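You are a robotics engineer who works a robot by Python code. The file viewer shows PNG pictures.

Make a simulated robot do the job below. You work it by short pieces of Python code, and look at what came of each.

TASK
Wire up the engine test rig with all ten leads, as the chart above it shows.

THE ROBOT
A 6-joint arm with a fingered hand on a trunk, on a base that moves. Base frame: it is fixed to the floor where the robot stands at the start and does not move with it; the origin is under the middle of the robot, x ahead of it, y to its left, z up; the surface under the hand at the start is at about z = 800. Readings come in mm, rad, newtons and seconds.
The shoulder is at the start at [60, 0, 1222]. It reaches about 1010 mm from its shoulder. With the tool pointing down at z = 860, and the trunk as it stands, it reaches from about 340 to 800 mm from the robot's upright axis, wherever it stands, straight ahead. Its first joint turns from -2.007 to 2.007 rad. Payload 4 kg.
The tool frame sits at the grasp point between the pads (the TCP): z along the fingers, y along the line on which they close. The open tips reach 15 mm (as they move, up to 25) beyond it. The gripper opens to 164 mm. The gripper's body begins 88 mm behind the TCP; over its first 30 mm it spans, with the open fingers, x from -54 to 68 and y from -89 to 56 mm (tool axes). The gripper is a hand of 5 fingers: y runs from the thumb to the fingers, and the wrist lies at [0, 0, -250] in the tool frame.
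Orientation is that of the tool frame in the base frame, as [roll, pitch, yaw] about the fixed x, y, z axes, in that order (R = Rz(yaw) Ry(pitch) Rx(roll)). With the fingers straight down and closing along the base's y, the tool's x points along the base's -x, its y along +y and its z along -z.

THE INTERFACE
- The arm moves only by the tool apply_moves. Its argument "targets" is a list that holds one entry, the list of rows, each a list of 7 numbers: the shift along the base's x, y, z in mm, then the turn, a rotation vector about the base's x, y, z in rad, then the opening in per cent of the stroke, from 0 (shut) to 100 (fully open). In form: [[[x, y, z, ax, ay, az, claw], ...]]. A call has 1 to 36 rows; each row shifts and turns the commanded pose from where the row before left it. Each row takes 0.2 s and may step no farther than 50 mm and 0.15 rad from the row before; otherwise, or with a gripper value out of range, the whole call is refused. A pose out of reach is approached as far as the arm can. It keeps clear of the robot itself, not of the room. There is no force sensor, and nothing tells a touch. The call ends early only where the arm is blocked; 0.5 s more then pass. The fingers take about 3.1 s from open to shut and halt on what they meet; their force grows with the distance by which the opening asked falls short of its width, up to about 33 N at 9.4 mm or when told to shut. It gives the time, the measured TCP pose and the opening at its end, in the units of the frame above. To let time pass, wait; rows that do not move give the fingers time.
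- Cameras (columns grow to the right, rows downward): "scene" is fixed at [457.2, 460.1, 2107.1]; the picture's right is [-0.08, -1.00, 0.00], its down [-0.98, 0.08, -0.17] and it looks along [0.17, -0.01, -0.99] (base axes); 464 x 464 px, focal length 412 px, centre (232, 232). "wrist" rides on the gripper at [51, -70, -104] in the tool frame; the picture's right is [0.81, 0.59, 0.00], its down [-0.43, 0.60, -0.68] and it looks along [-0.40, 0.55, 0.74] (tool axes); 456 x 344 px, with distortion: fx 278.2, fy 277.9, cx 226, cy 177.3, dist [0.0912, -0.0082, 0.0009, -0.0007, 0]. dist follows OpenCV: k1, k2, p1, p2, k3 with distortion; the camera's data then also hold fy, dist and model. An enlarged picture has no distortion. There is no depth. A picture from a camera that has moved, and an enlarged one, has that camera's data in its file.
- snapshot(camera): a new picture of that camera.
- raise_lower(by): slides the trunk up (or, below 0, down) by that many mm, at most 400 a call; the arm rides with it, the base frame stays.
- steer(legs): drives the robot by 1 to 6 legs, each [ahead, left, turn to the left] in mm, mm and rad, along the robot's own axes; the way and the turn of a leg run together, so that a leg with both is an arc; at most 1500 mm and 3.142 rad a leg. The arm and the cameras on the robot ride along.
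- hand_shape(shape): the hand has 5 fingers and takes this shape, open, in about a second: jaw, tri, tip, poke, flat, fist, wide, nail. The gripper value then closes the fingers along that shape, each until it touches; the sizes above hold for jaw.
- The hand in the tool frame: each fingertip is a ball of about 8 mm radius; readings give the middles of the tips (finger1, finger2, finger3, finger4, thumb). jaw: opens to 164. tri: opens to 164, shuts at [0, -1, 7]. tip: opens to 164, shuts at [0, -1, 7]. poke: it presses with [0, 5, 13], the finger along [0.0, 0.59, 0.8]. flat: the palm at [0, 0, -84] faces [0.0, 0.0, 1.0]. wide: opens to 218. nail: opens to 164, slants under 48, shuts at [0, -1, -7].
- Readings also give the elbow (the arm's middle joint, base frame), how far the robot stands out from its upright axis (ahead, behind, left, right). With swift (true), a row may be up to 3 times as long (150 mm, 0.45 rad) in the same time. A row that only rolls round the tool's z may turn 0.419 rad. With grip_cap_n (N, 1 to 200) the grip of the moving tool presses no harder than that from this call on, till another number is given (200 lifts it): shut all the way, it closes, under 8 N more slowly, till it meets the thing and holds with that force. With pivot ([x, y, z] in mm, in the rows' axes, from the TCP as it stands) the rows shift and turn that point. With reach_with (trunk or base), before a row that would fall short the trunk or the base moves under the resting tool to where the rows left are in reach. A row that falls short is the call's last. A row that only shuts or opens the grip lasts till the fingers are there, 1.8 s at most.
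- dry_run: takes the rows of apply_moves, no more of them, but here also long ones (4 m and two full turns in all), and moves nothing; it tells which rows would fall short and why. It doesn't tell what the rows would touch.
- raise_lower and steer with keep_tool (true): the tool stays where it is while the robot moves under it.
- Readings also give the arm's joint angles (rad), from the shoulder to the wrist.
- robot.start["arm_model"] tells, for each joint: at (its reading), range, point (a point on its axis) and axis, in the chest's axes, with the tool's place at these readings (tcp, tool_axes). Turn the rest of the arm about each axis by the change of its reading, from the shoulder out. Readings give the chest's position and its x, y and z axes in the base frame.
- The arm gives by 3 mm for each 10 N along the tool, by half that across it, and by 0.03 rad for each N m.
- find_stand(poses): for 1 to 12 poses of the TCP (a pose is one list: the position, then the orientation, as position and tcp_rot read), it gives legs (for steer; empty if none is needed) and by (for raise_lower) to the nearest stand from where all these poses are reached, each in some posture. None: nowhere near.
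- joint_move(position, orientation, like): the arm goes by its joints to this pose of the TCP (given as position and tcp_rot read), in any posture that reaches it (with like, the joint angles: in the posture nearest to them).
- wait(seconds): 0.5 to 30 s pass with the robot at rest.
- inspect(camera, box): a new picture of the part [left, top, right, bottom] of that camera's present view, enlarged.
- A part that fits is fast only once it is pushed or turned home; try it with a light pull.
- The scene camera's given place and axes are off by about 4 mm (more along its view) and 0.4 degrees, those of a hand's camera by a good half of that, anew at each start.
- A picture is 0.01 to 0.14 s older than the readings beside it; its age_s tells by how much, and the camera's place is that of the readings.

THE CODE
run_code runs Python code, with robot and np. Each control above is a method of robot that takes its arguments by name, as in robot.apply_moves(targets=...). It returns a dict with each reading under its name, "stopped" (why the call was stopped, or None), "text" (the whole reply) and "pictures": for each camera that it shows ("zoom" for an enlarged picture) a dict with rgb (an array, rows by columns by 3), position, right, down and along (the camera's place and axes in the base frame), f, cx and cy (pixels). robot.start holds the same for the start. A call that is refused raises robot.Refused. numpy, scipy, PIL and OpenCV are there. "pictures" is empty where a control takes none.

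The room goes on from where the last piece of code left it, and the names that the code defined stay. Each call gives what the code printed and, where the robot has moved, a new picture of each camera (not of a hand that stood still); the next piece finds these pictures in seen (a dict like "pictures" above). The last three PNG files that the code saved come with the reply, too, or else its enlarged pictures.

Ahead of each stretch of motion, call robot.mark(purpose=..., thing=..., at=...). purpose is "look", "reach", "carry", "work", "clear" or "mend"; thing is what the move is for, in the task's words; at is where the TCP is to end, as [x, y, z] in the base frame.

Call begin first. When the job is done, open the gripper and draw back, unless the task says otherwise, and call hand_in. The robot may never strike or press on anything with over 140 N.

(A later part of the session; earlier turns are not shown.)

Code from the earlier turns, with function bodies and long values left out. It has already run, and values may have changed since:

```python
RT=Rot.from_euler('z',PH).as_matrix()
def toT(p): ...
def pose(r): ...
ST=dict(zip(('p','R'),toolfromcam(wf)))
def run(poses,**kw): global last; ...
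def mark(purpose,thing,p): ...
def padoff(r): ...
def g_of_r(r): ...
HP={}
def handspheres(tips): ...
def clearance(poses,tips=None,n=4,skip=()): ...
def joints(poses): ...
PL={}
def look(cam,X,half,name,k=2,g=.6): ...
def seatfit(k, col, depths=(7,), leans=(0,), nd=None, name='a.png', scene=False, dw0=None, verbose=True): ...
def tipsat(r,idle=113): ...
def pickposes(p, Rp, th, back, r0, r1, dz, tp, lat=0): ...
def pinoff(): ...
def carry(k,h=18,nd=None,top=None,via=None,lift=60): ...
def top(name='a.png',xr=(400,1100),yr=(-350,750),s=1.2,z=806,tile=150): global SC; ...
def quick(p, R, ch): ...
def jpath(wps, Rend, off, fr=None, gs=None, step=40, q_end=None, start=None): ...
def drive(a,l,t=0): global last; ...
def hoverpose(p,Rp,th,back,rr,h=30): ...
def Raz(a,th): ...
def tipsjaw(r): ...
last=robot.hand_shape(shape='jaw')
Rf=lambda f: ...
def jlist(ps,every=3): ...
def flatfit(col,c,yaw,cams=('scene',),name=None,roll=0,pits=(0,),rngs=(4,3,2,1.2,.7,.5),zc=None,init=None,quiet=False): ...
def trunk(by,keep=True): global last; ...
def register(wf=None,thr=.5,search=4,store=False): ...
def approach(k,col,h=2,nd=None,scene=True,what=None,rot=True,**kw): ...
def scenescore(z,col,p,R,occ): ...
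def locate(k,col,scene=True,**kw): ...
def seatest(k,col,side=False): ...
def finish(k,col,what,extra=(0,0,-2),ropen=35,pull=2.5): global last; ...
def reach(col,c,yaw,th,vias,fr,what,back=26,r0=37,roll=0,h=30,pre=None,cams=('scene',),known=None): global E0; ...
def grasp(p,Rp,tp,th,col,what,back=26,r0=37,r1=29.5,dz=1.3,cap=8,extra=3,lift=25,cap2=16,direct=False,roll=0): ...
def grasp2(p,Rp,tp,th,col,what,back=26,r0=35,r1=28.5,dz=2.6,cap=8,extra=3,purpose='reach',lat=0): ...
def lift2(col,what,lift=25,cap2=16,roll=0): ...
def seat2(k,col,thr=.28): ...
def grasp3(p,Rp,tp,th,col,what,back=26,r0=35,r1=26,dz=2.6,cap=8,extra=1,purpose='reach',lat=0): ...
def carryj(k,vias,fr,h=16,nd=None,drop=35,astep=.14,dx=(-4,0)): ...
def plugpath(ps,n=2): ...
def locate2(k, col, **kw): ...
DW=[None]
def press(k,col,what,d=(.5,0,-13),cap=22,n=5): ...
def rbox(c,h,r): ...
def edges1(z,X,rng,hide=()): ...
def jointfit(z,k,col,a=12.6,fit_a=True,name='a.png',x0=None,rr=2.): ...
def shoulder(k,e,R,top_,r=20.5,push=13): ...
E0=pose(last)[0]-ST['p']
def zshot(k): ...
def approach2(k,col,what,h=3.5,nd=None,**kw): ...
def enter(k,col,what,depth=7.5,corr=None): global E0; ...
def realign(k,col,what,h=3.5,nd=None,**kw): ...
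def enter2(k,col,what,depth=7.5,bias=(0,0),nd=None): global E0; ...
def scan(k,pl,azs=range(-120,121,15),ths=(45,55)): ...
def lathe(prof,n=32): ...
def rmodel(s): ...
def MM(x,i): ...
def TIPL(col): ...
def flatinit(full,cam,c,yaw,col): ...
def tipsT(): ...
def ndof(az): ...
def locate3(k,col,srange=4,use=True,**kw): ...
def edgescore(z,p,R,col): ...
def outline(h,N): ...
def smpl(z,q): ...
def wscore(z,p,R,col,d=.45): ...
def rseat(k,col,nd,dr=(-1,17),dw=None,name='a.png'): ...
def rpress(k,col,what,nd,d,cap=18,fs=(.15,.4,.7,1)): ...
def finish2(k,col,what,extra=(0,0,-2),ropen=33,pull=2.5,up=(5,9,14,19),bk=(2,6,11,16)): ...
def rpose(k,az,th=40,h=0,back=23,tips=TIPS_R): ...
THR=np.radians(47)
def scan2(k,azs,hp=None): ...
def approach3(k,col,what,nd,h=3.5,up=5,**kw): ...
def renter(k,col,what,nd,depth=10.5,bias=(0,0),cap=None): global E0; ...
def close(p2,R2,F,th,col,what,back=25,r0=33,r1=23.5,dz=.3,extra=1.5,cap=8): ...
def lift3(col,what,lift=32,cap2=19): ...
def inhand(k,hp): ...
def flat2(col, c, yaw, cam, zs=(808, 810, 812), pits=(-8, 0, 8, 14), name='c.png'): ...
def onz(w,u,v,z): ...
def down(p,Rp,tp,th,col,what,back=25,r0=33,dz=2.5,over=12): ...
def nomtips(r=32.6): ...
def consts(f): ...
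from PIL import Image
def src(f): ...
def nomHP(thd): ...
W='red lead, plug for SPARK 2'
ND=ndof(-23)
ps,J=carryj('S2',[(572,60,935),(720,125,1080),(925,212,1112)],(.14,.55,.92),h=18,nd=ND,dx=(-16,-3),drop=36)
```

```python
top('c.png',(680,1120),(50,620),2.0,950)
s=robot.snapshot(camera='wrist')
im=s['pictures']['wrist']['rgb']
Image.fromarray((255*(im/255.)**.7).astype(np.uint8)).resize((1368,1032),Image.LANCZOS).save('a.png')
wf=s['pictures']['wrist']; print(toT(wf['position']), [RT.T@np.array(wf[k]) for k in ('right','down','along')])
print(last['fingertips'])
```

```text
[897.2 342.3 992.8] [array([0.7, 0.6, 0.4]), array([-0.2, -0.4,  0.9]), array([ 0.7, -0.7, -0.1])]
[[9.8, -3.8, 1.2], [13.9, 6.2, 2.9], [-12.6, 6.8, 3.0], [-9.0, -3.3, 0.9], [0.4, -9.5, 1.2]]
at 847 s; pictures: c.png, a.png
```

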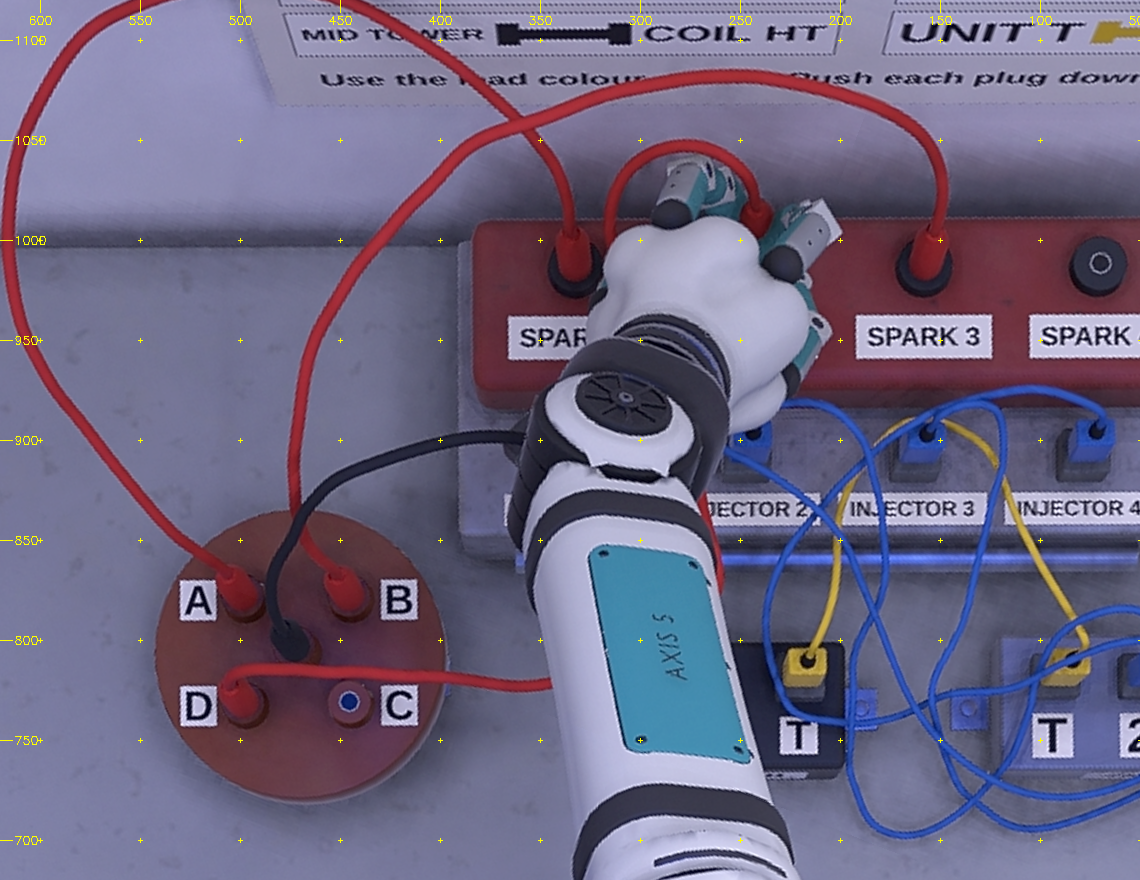

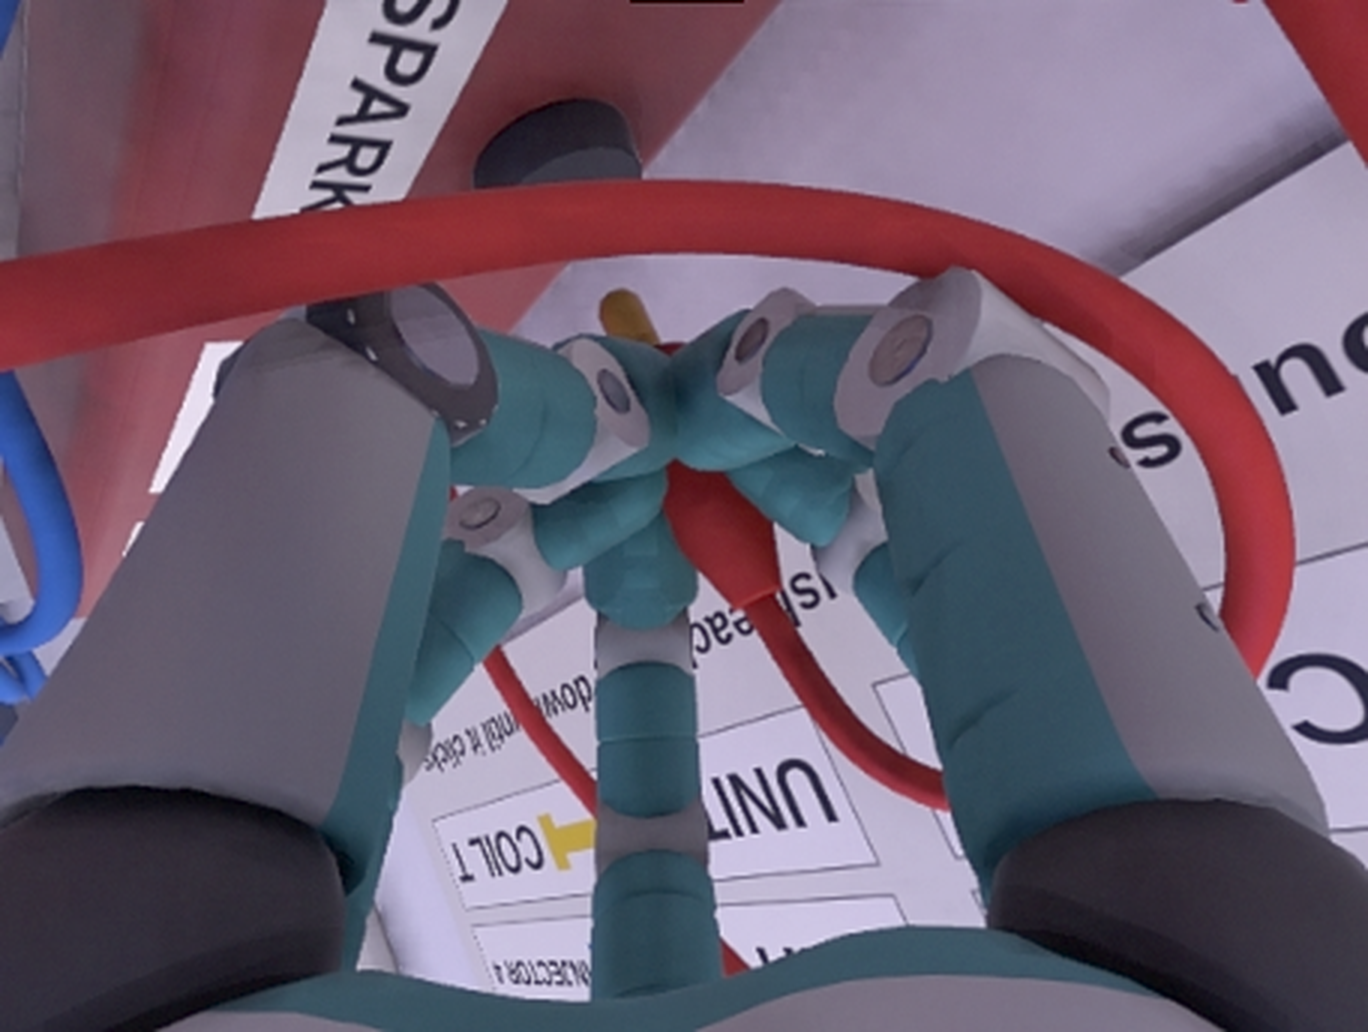

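```python
print(DW)
approach3('S2','red',W,ND,h=4.5,ths=(0,4))
```

```text
[array([0.5, 0.3, 0. ])]
{'err': np.float64(0.0), 'margin': np.float64(0.99), 'j6min': np.float64(0.4), 'dq': np.float64(0.19), 'end': [-0.16, 1.15, 0.0, 1.09, -0.92, 0.4, 1.33]} [('plugS1', (24.5, 'f1', 3)), ('S2', (27.1, 'f5', 3)), ('plugI2', (32.8, 'f5', 3)), ('cover', (33.4, 'f5', 3))]
t 848.6 err [1.6 0.4 1.7] rot mrad [-4.  -4.5  7.2] w 21.2 q [-0.157, 1.141, 0.0, 1.103, -0.93, 0.398, 1.342]
fingertips [[10.5, -4.0, 2.0], [12.7, 7.1, 4.7], [-12.6, 6.8, 3.0], [-9.0, -3.3, 0.9], [1.1, -9.8, 2.1]]
reg ['S2'] [-0.1 -1.1  1.1] own rim [-0.2 -1.2  1.2] 0.78
scene s 2.5 [-0.1, -0.1, -0.1, 0.0, 0.2, 0.3, 0.2, 0.4, 0.3, 0.8, 1.5, 2.1, 2.3, 2.5, 2.5, 2.1, 1.8] sd [0.63, -0.6, -0.49]
theta 49.7 yaw -2.7 roll 0.0 q 81/81 tips [-24.6 -12.7   1.6] [-24.5  12.7   2.9] [-15.1  -1.5  16.1] dw [ 1.4 -2.6 -0.1] []
  tip-sock [0.6 0.2 5.1] lean [ 0.2 -0.5] twist -22.8 pin-sock [-1.6  1.4 44.6]
at 849 s; pictures: scene, wrist, a.png, b.png
```

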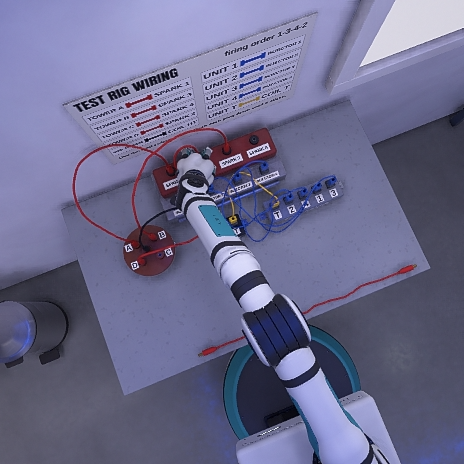

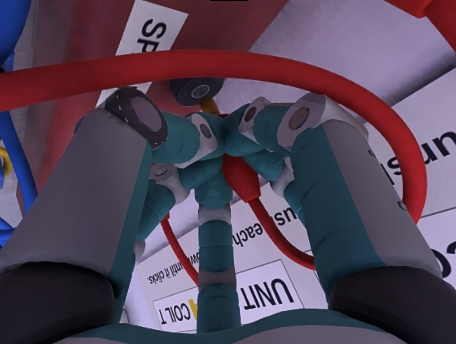

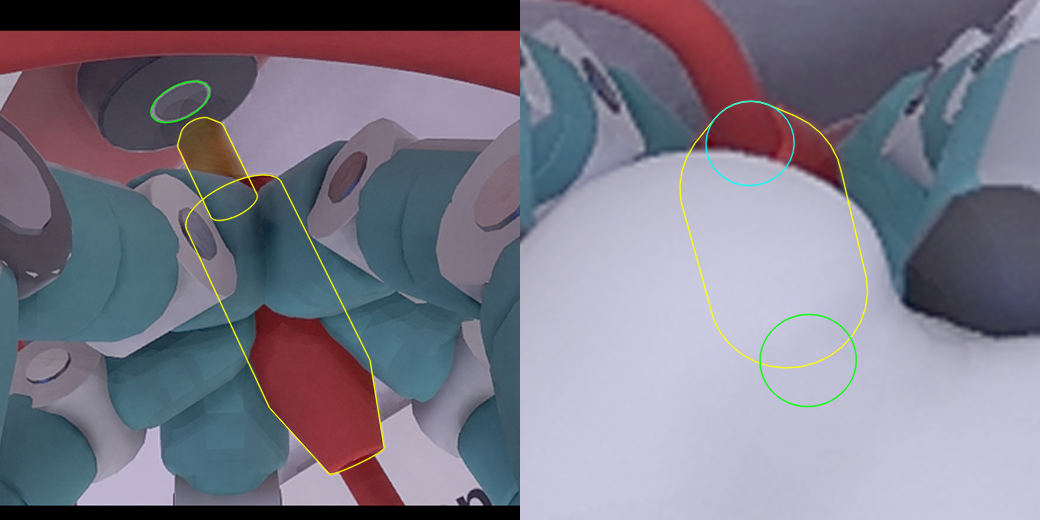

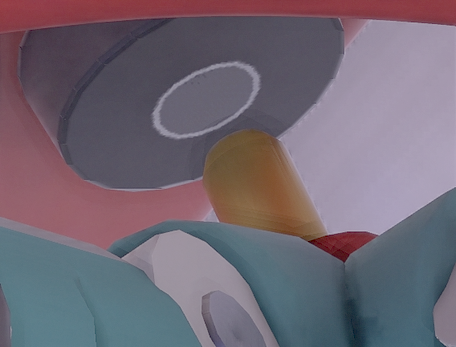

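```python
HPk=dict(HP); renter('S2','red',W,ND); inhand('S2',HPk)
```

```text
t 850.4 err [-0.9  1.1  3.2] rot mrad [-0.8 -7.9  1.4] w 21.0 q [-0.157, 1.168, 0.0, 1.091, -0.958, 0.387, 1.384]
fingertips [[10.5, -4.0, 2.0], [12.7, 7.1, 4.7], [-12.6, 6.8, 3.0], [-9.0, -3.3, 0.9], [1.1, -9.8, 2.1]]
gives [-2.5  0.6  1.5]
depth 8.7 of 15; top leans X 2.2 Y -3.4; mouth off [ 0.1 -0.4] score w 15.3 s 2.3 tips [-23.6 -12.5   2.1] [-24.4  12.8   3.6] [-13.6  -1.1  16.1]
by grip: tip-sock [ 1.  -2.1 -9.1] top leans [-0.4  0.1]
at 850 s; pictures: scene, wrist, a.png, b.png
```

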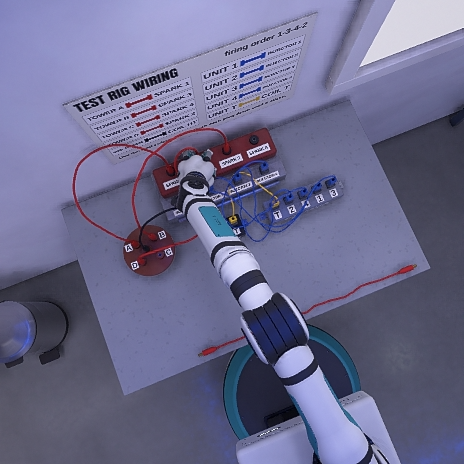

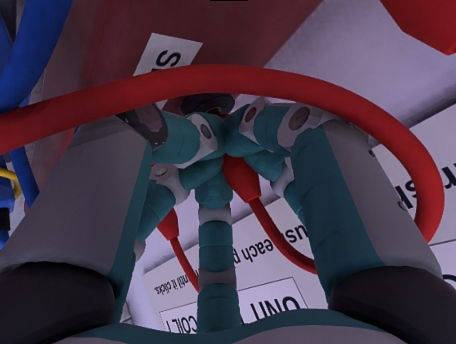

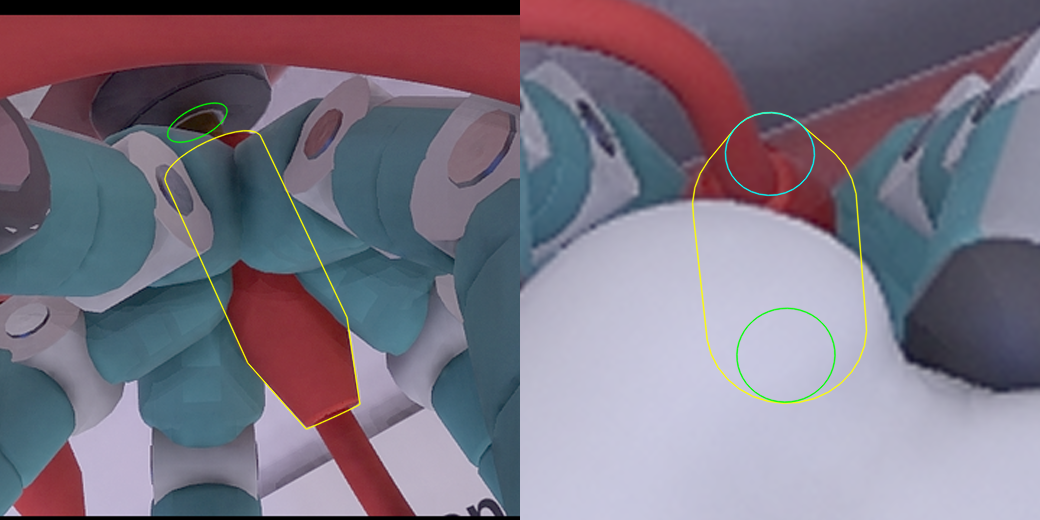

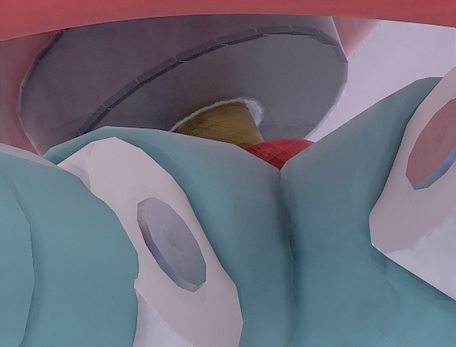

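```python
rpress('S2','red',W,ND,(-0.5,1.0,-15),cap=22,fs=(.12,.35,.6,.82,1)); inhand('S2',HPk)
```

```text
t 851.6 err [-0.2 -0.3  9.4] rot mrad [ -3.7 -12.1   2.2] w 20.1 q [-0.157, 1.192, 0.0, 1.07, -0.967, 0.387, 1.393]
fingertips [[8.9, -2.7, 1.3], [12.7, 7.1, 4.7], [-12.9, 7.4, 3.9], [-9.2, -2.2, 0.8], [0.1, -9.0, 1.5]]
gives [-1.8 -0.7  7.7]
depth 14.6 of 15; top leans X 6.0 Y -6.4; mouth off [-0.5 -0.6] score w 15.2 s 1.0 tips [-22.5 -12.4   3.3] [-23.6  13.2   3.7] [-12.7   0.3  16.3]
by grip: tip-sock [  0.5  -2.9 -15.7] top leans [-0.5  0.1]
at 852 s; pictures: scene, wrist, a.png
```

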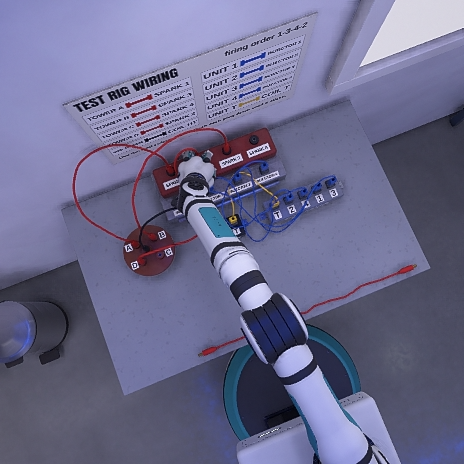

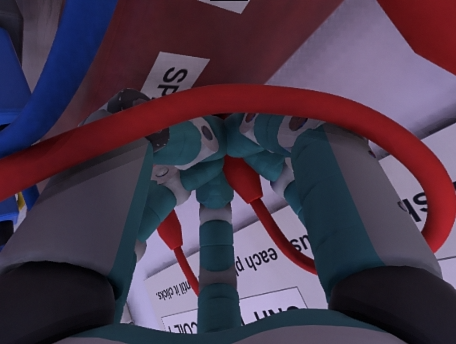

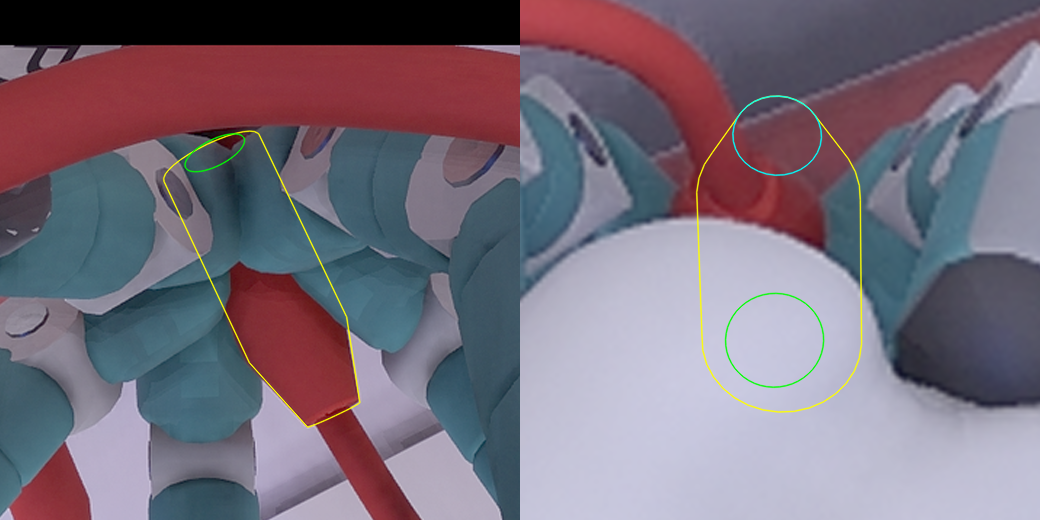

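```python
finish2('S2','red',W,extra=(0,0,-2),ropen=32,up=(7,12,18,23))
rseat('S2','red',ND,dr=(10,18))
top('c.png',(680,1120),(50,620),2.0,950)
```

```text
t 852.2 err [-0.4 -0.2 11.1] rot mrad [ -2.1 -16.   -2. ] w 20.1 q [-0.157, 1.192, 0.0, 1.072, -0.977, 0.384, 1.403]
gives [-2.  -0.7  9.4]
t 853.5 err [0.1 0.8 1.6] rot mrad [ 0.8 -4.2  1.6] w 16.9 q [-0.157, 1.171, 0.0, 1.096, -0.96, 0.384, 1.388]
pull gives [-1.6  0.4 -0.1]
t 855.0 err [-2.1 -1.9 -6.6] rot mrad [ 0.8 11.  -0.8] w 48.5 q [-0.164, 1.101, 0.0, 1.192, -0.988, 0.38, 1.428]
depth 15.6 of 15; top leans X -3.5 Y 5.4; mouth off [-0.7 -1.1] score w 32.4 s 4.3 tips [-46.6 -11.2   2.2] [-42.4  27.3  -0.6] [-11.7   4.8  47.2]
at 855 s; pictures: scene, wrist, b.png, a.png, c.png
```

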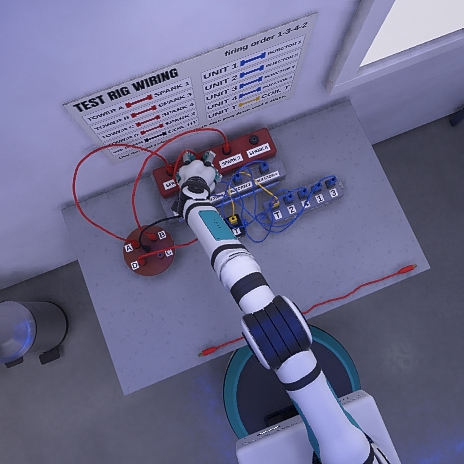

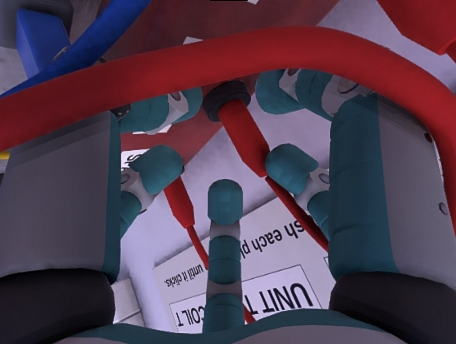

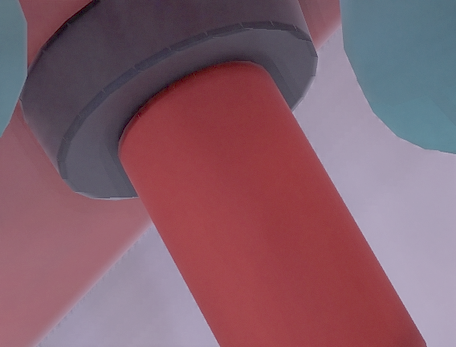

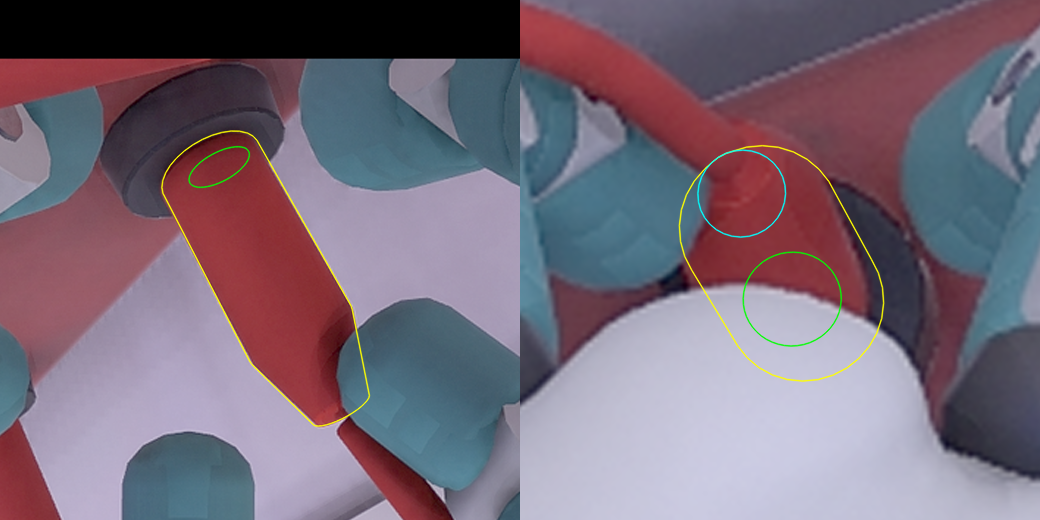

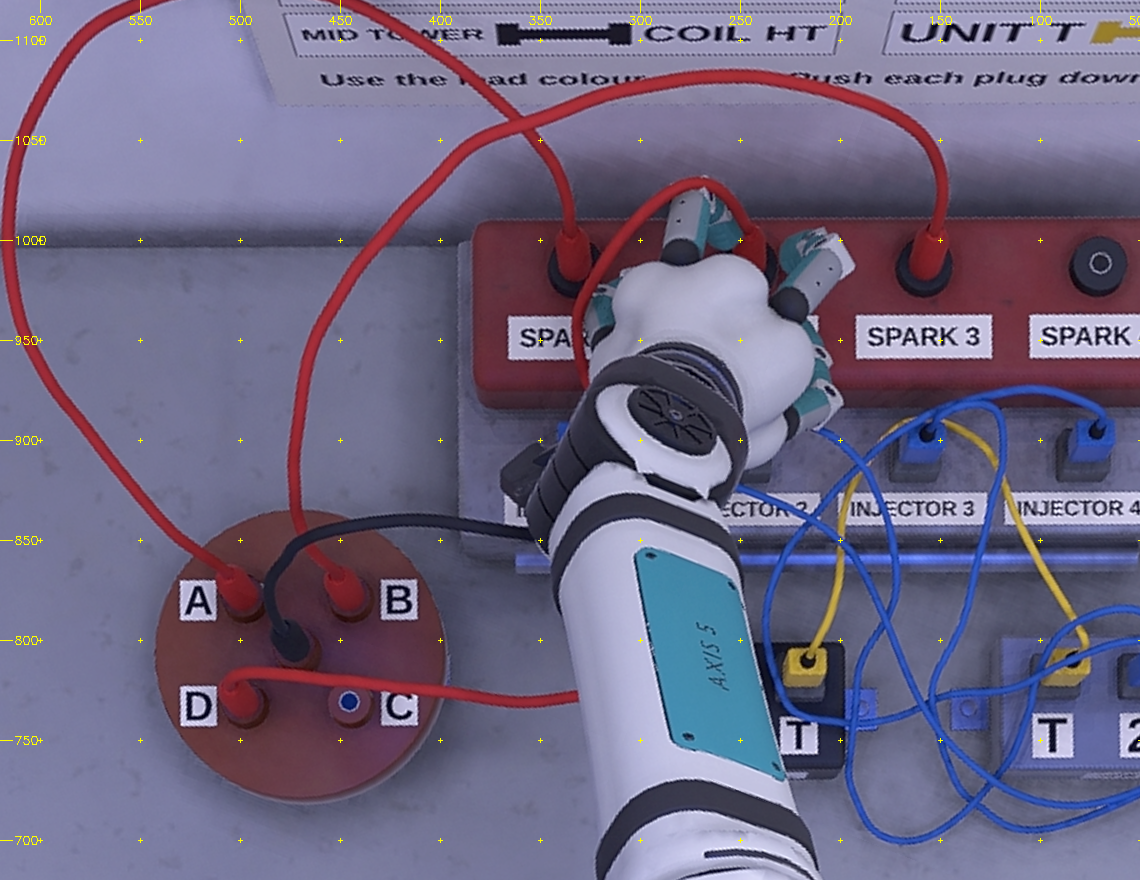

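```python
print(last['text'])
s=robot.snapshot(camera='wrist')
print(s['text'])
im=s['pictures']['wrist']['rgb']
Image.fromarray((255*(im/255.)**.7).astype(np.uint8)).resize((1368,1032),Image.LANCZOS).save('a.png')
look('scene',np.array([985,275,970.]),75,'b.png')
print(ST['p'],pose(last)[0],E0); print(tipsT())
```

```text
t: 855.0
position: [854.1, 525.7, 952.3]
tcp_rot: [2.451, -0.043, 1.463]
gripper_width: 48.5
shape: jaw
fingertips: [[34.1, -10.6, 7.0], [20.0, 22.9, 4.9], [-18.7, 25.7, 6.9], [-30.1, -10.5, 6.1], [-0.3, -32.6, 7.2]]
joint angles: [-0.164, 1.101, 0.0, 1.192, -0.988, 0.38, 1.428]
elbow: [396.7, 385.8, 1385.5]
joints allow a turn about the tool's z of: [1.571, -4.363]
trunk travel left (down, up): [-792.0, 198.0]
robot x, y, heading: [37.4, 226.8, 0.286]
stands out: [910.0, 326.0, 318.0, 312.0]
chest position: [44.6, 227.7, 1260.6]
chest axes: [[0.9585, 0.2851, -0.0041], [-0.2851, 0.9585, -0.001], [0.0036, 0.0021, 1.0]]
taken
[973.2 252.3 958.9] [971.1 250.5 952.3] [1.6 0.4 1.7]
[[980.7 283.5 939.6]
 [997.2 259.9 961.9]
 [984.9 223.1 960.4]
 [954.7 224.9 937.5]
 [951.8 259.3 924. ]]
at 855 s; pictures: a.png, b.png
```

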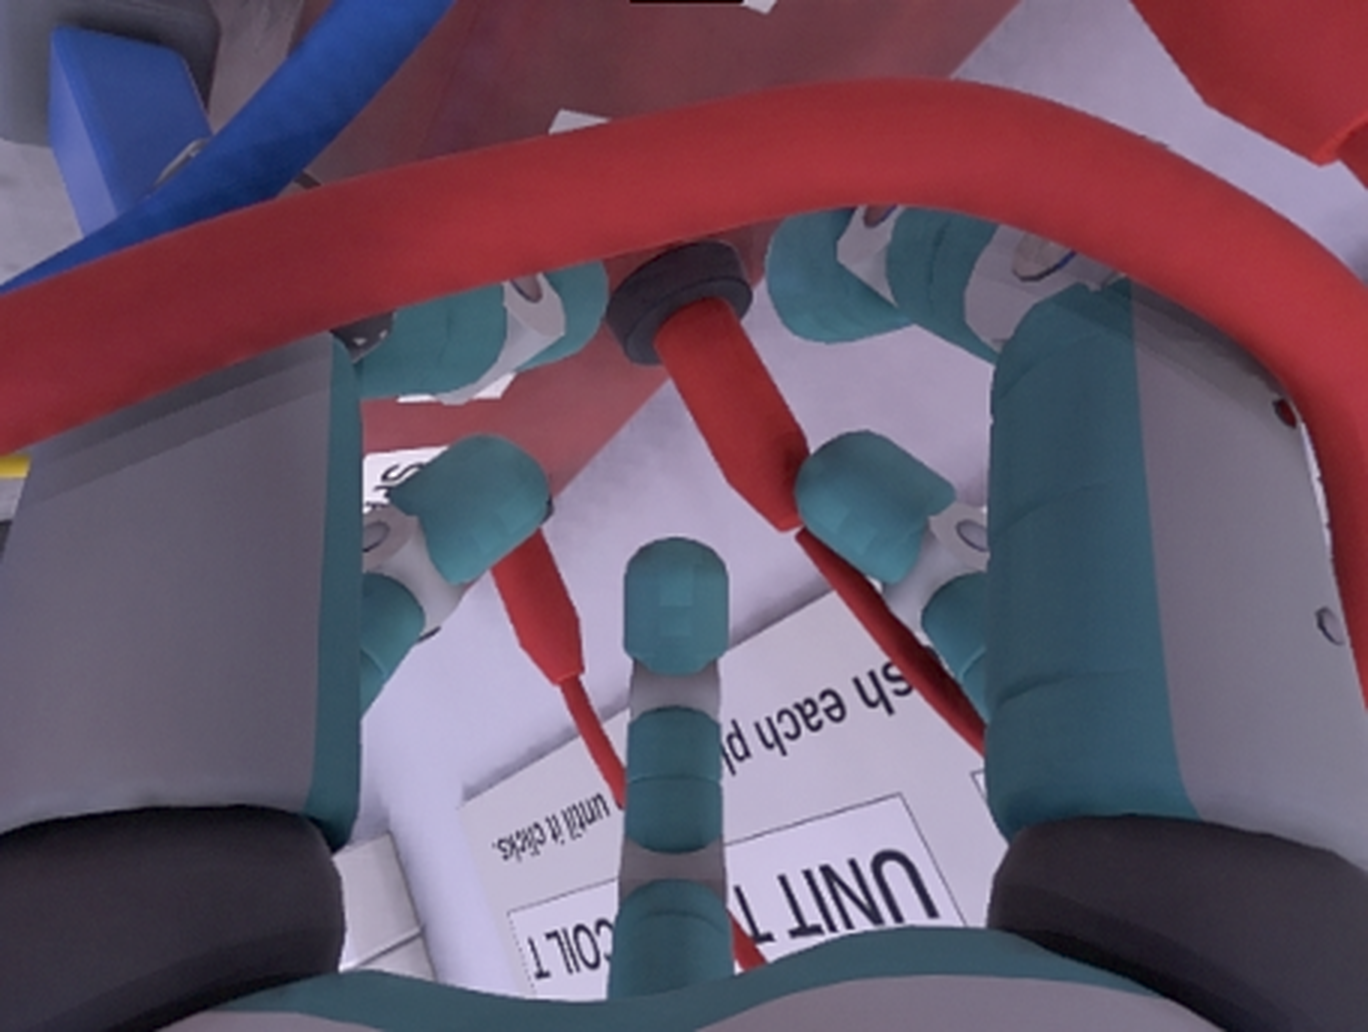

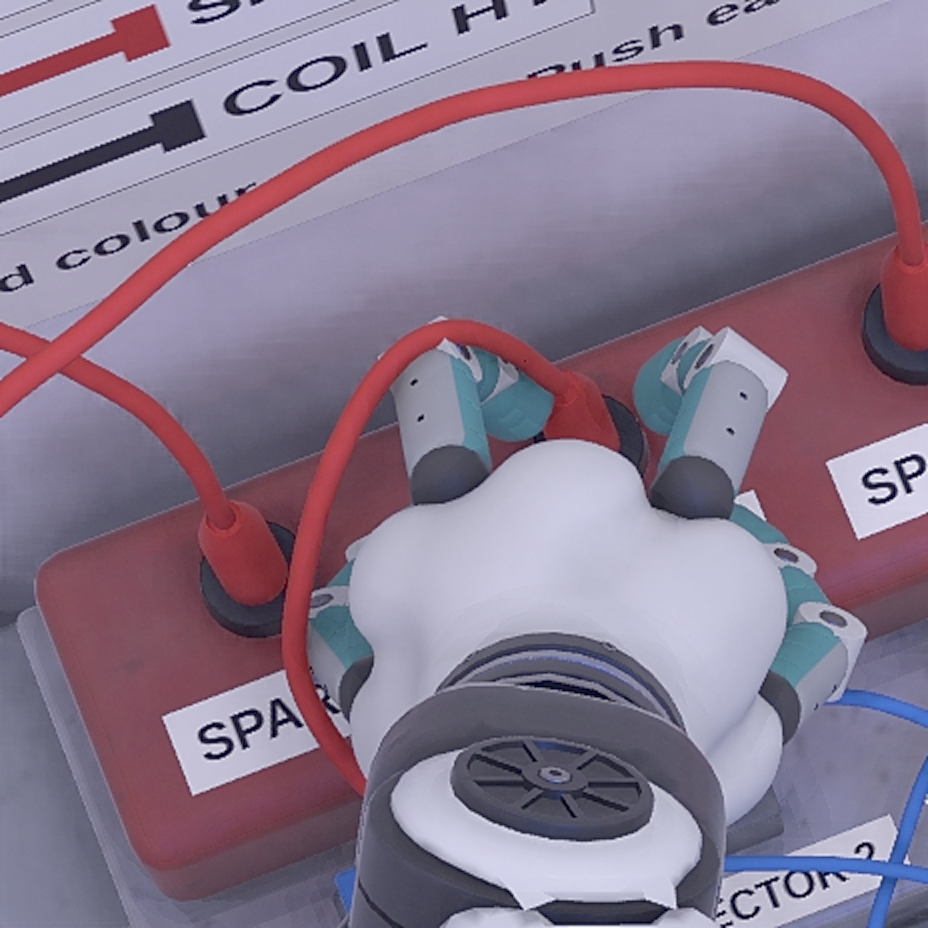

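```python
R0=ST['R'].copy(); pm=pose(last)[0]-E0
print(pm)
for d,r_ in [((0,0,0),32),((-8,-5,-1),30),((-16,-11,-1),26),((-24,-15,1),20),((-34,-18,5),14),((-45,-18,15),14)]:
    pp=pm+np.array(d); T_=tipsjaw(r_)@R0.T+pp+E0
    print(d,r_,clearance([(pp+E0,R0,0)],tips=tipsjaw(r_),n=5),'f2',np.round(T_[1]),'f3',np.round(T_[2]),'th',np.round(T_[4]))
S_,N_=handspheres(last['fingertips'])
for n_,s_ in zip(N_,S_):
    if n_ in('f1','f2','f5'): print(n_,np.round(R0@s_[:3]+pose(last)[0]),s_[3])
```

```text
[969.5 250.  950.6]
(0, 0, 0) 32 [('plugS2', (1.8, 'f2', 0)), ('cover', (10.3, 'f5', 0)), ('plugI2', (16.9, 'f5', 0)), ('plugS1', (24.5, 'f1', 0)), ('S2', (28.1, 'f5', 0))] f2 [1001.  258.  965.] f3 [986. 223. 963.] th [953. 259. 926.]
(-8, -5, -1) 30 [('plugS2', (-0.3, 'f2', 0)), ('cover', (10.6, 'f5', 0)), ('plugI2', (11.0, 'f5', 0)), ('S2', (27.9, 'f1', 0)), ('plugS1', (34.7, 'f1', 0))] f2 [991. 252. 962.] f3 [977. 220. 961.] th [947. 254. 927.]
(-16, -11, -1) 26 [('plugI2', (3.6, 'f5', 0)), ('plugS2', (5.6, 'f2', 0)), ('cover', (13.2, 'f5', 0)), ('S2', (28.8, 'f1', 0)), ('I2', (41.5, 'f5', 0))] f2 [980. 245. 960.] f3 [968. 217. 959.] th [941. 246. 929.]
(-24, -15, 1) 20 [('plugI2', (3.8, 'f5', 0)), ('plugS2', (17.0, 'f2', 0)), ('cover', (19.1, 'f5', 0)), ('S2', (34.4, 'f1', 0)), ('I2', (46.8, 'f5', 0))] f2 [967. 239. 959.] f3 [958. 218. 958.] th [938. 241. 935.]
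(-34, -18, 5) 14 [('plugI2', (10.6, 'f5', 0)), ('cover', (27.8, 'f5', 0)), ('plugS2', (32.1, 'f2', 0)), ('S2', (45.0, 'f1', 0)), ('I2', (54.3, 'f5', 0))] f2 [952. 235. 960.] f3 [946. 220. 959.] th [932. 236. 943.]
(-45, -18, 15) 14 [('plugI2', (20.3, 'f5', 0)), ('cover', (40.7, 'f5', 0)), ('plugS2', (45.1, 'f2', 0)), ('S2', (59.9, 'f1', 0)), ('plugI3', (60.7, 'f4', 0))] f2 [941. 235. 970.] f3 [935. 220. 969.] th [921. 236. 953.]
f1 [ 932.  318. 1004.] 9.9
f1 [939. 320. 996.] 9.8
f1 [945. 321. 988.] 9.7
f1 [952. 322. 980.] 9.6
f1 [958. 324. 972.] 9.5
f1 [963. 316. 966.] 9.333333333333334
f1 [968. 309. 959.] 9.166666666666666
f1 [973. 302. 953.] 9.0
f1 [976. 296. 949.] 8.666666666666666
f1 [979. 290. 945.] 8.333333333333334
f1 [982. 284. 942.] 8.0
f2 [ 964.  282. 1040.] 9.9
f2 [ 973.  281. 1034.] 9.8
f2 [ 981.  280. 1028.] 9.7
f2 [ 990.  279. 1023.] 9.6
f2 [ 999.  278. 1017.] 9.5
f2 [ 999.  275. 1006.] 9.333333333333334
f2 [1000.  271.  996.] 9.166666666666666
f2 [1000.  268.  986.] 9.0
f2 [999. 265. 979.] 8.666666666666666
f2 [999. 263. 971.] 8.333333333333334
f2 [998. 260. 964.] 8.0
f5 [888. 285. 979.] 9.9
f5 [892. 283. 969.] 9.8
f5 [896. 282. 960.] 9.7
f5 [900. 281. 950.] 9.6
f5 [903. 280. 940.] 9.5
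f5 [913. 276. 937.] 9.333333333333334
f5 [923. 272. 933.] 9.166666666666666
f5 [932. 268. 930.] 9.0
f5 [939. 265. 928.] 8.666666666666666
f5 [946. 262. 927.] 8.333333333333334
f5 [953. 259. 926.] 8.0
at 855 s; pictures: none, as the robot has not moved
```

```python
ps=[(pm+np.array(d,float),R0,g_of_r(r_)) for d,r_ in [((1,1,3),32),((-3,0,-1),32),((-8,-1,-2),31),((-13,-2,-2),29)]]
print(clearance([(p_+E0,R_,g_) for p_,R_,g_ in ps],tips=tipsjaw(30)))
mark('mend',W,ps[-1][0]); r=run(ps,grip_cap_n=8); print(r['fingertips'])
look('scene',np.array([975,275,970.]),75,'b.png')
```

```text
[('plugS2', (1.7, 'f2', 1)), ('cover', (9.6, 'f5', 2)), ('plugI2', (10.7, 'f5', 3)), ('plugS1', (25.0, 'f1', 0))]
t 856.3 err [0.3 0.7 3.3] rot mrad [ 1.2 -3.3  2.7] w 41.3 q [-0.164, 1.072, 0.0, 1.271, -1.133, 0.351, 1.578]
[[20.3, -5.5, 1.7], [12.3, 16.9, 2.2], [-11.2, 14.2, 2.3], [-18.5, -4.9, 2.4], [-0.1, -20.6, 2.4]]
at 857 s; pictures: scene, wrist, b.png
```

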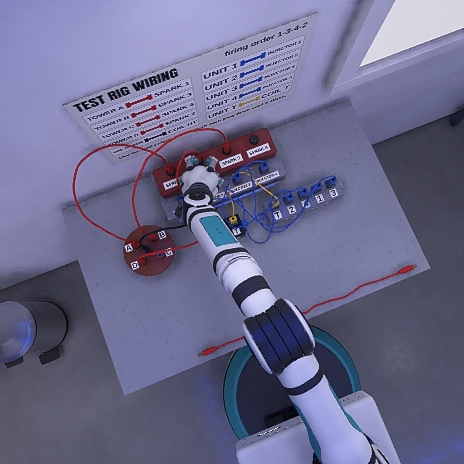

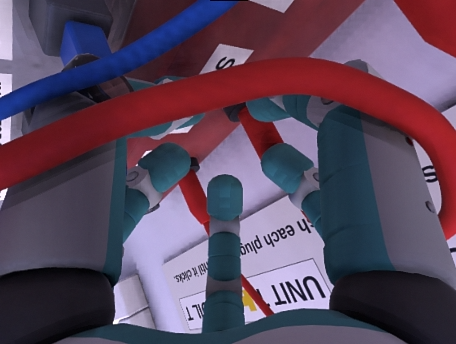

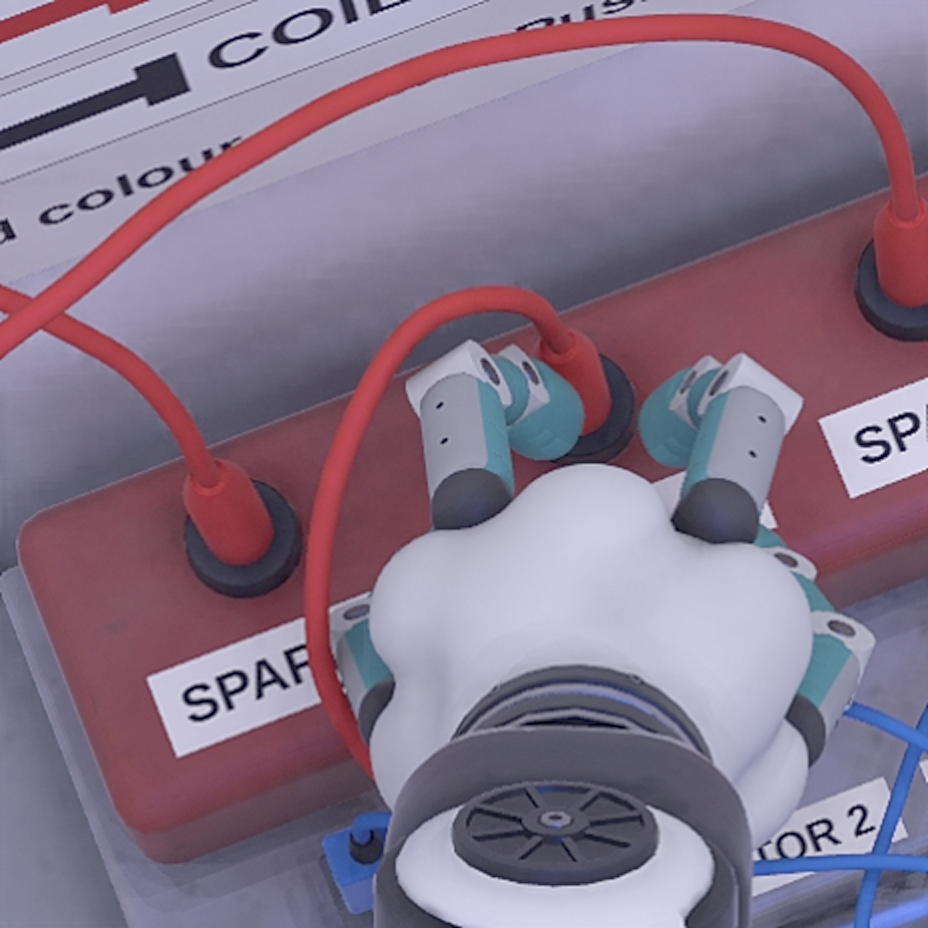

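```python
p0=ST['p'].copy(); g0=ST['g']
ps=[(p0+np.array(d,float),R0,g0) for d in [(-7,-1,1),(-15,-2,7),(-21,-3,20),(-25,-3,38),(-28,-3,58)]]
print(clearance([(p_+E0,R_,g_) for p_,R_,g_ in ps],tips=tipsjaw(29)),joints(ps))
mark('clear',W,ps[-1][0]); r=run(ps); print(r['fingertips'])
top('c.png',(680,1120),(50,620),2.0,950)
```

```text
[('plugI2', (7.1, 'f5', 1)), ('plugS2', (10.0, 'f2', 0)), ('cover', (11.7, 'f5', 0)), ('S2', (35.6, 'f1', 0))] {'err': np.float64(0.0), 'margin': np.float64(1.05), 'j6min': np.float64(0.34), 'dq': np.float64(0.05), 'end': [-0.17, 0.9, 0.0, 1.43, -1.1, 0.36, 1.55]}
t 858.1 err [0.4 1.5 1.6] rot mrad [-0.6 -2.5  0.7] w 41.7 q [-0.169, 0.892, 0.0, 1.445, -1.121, 0.36, 1.569]
[[27.0, -8.9, 5.6], [16.9, 22.9, 6.5], [-17.2, 23.2, 6.8], [-27.2, -9.0, 7.2], [0.3, -29.2, 7.1]]
at 859 s; pictures: scene, wrist, c.png
```

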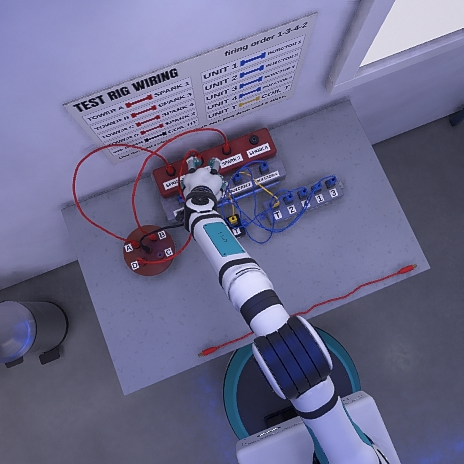

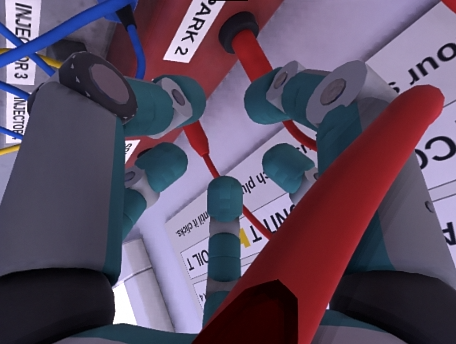

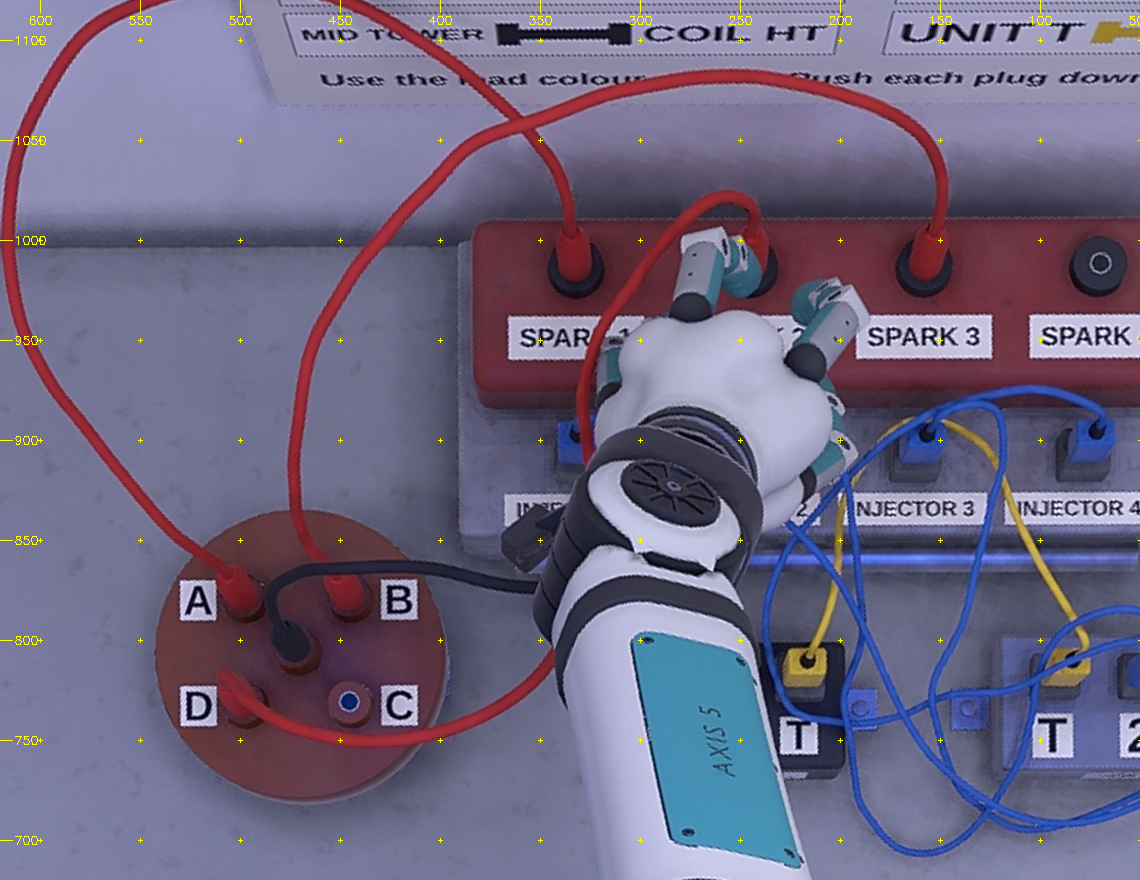

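```python
p0=ST['p'].copy(); g0=ST['g']
ps=[(p0+np.array(d,float),R0,g0) for d in [(0,0,16),(-1,0,42),(-4,-1,72),(-9,-4,102),(-17,-9,128),(-28,-16,148)]]
print(joints(ps))
mark('clear',W,ps[-1][0]); r=run(ps)
top('c.png',(650,1120),(50,620),2.0,1000)
```

```text
{'err': np.float64(0.0), 'margin': np.float64(0.9), 'j6min': np.float64(0.37), 'dq': np.float64(0.09), 'end': [-0.15, 0.59, 0.0, 1.56, -0.75, 0.46, 1.15]}
t 860.3 err [-2.1 -1.2  0.5] rot mrad [-1.4 -4.3  5.6] w 41.7 q [-0.147, 0.579, 0.0, 1.571, -0.756, 0.456, 1.155]
at 860 s; pictures: scene, wrist, c.png
```

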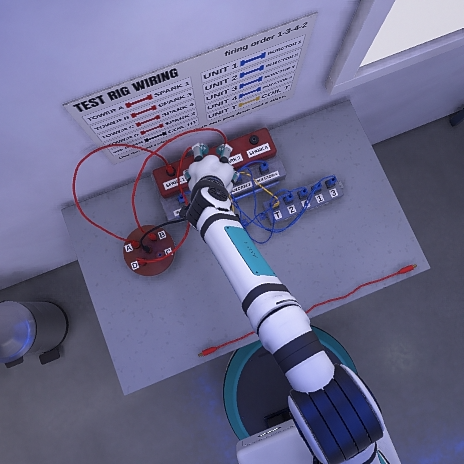

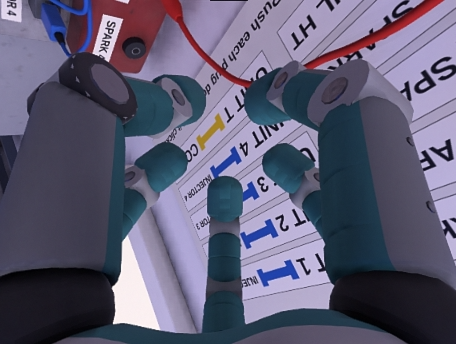

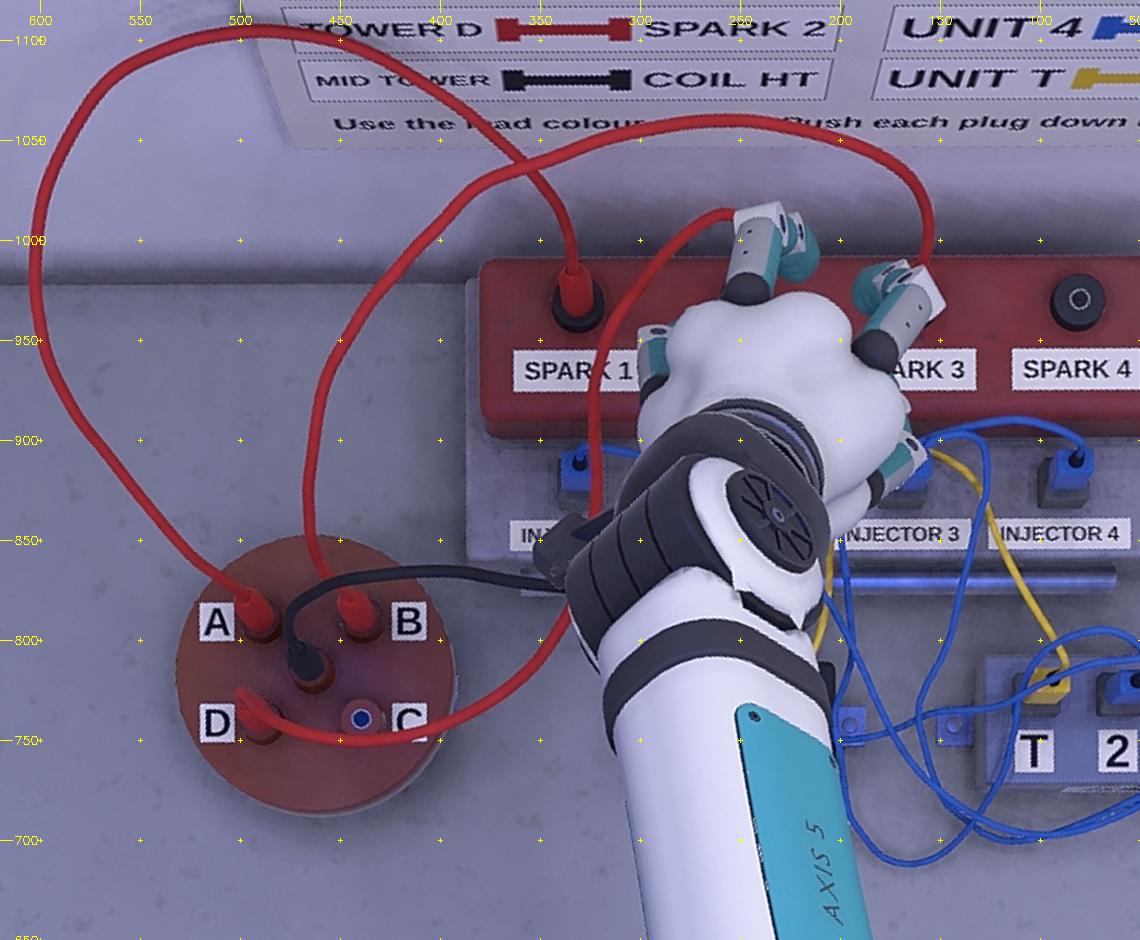

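```python
W='red lead, plug for SPARK 4'
cur=ST['p']+ST['R']@padoff(33); print(cur)
p,Rp,tp=reach('red',(464,-243),-90,THR,[(790,40,1135),(520,-185,935)],(.2,.85),W,r0=33,back=26,pre=[cur+np.array([-18,-28,2.])])
```

```text
[ 923.2  218.7 1166.4]
flat red [ 464.  -260.2  808. ] yaw -89.7 pitch -0.6 roll -0.1 q 222 222
{'err': np.float64(0.0), 'margin': np.float64(0.38), 'j6min': np.float64(0.41), 'dq': np.float64(0.13), 'end': [0.72, 0.97, 0.0, 2.05, -2.21, 0.74, -0.13]} 24 [('table', (30.5, 'f2', 22)), ('wall', (135.6, 'f2', 0)), ('plugU4', (182.5, 'f2', 9)), ('plugU1', (185.8, 'f2', 10))] down: [('table', (0.5, 'f2', 0)), ('unit', (233.9, 'f4', 0)), ('U3', (274.1, 'f4', 0)), ('plugU3', (278.7, 'f4', 0))]
t 866.0 err [-0.1  0.   2.6] rot mrad [8.7 4.  0.9] w 48.4 q [0.724, 0.956, 0.0, 2.056, -2.204, 0.73, -0.145]
flat red [ 462.9 -262.6  808.5] yaw -89.8 pitch 0.3 roll -0.0 q 172 172
at 866 s; pictures: scene, wrist, c.png, a.png
```

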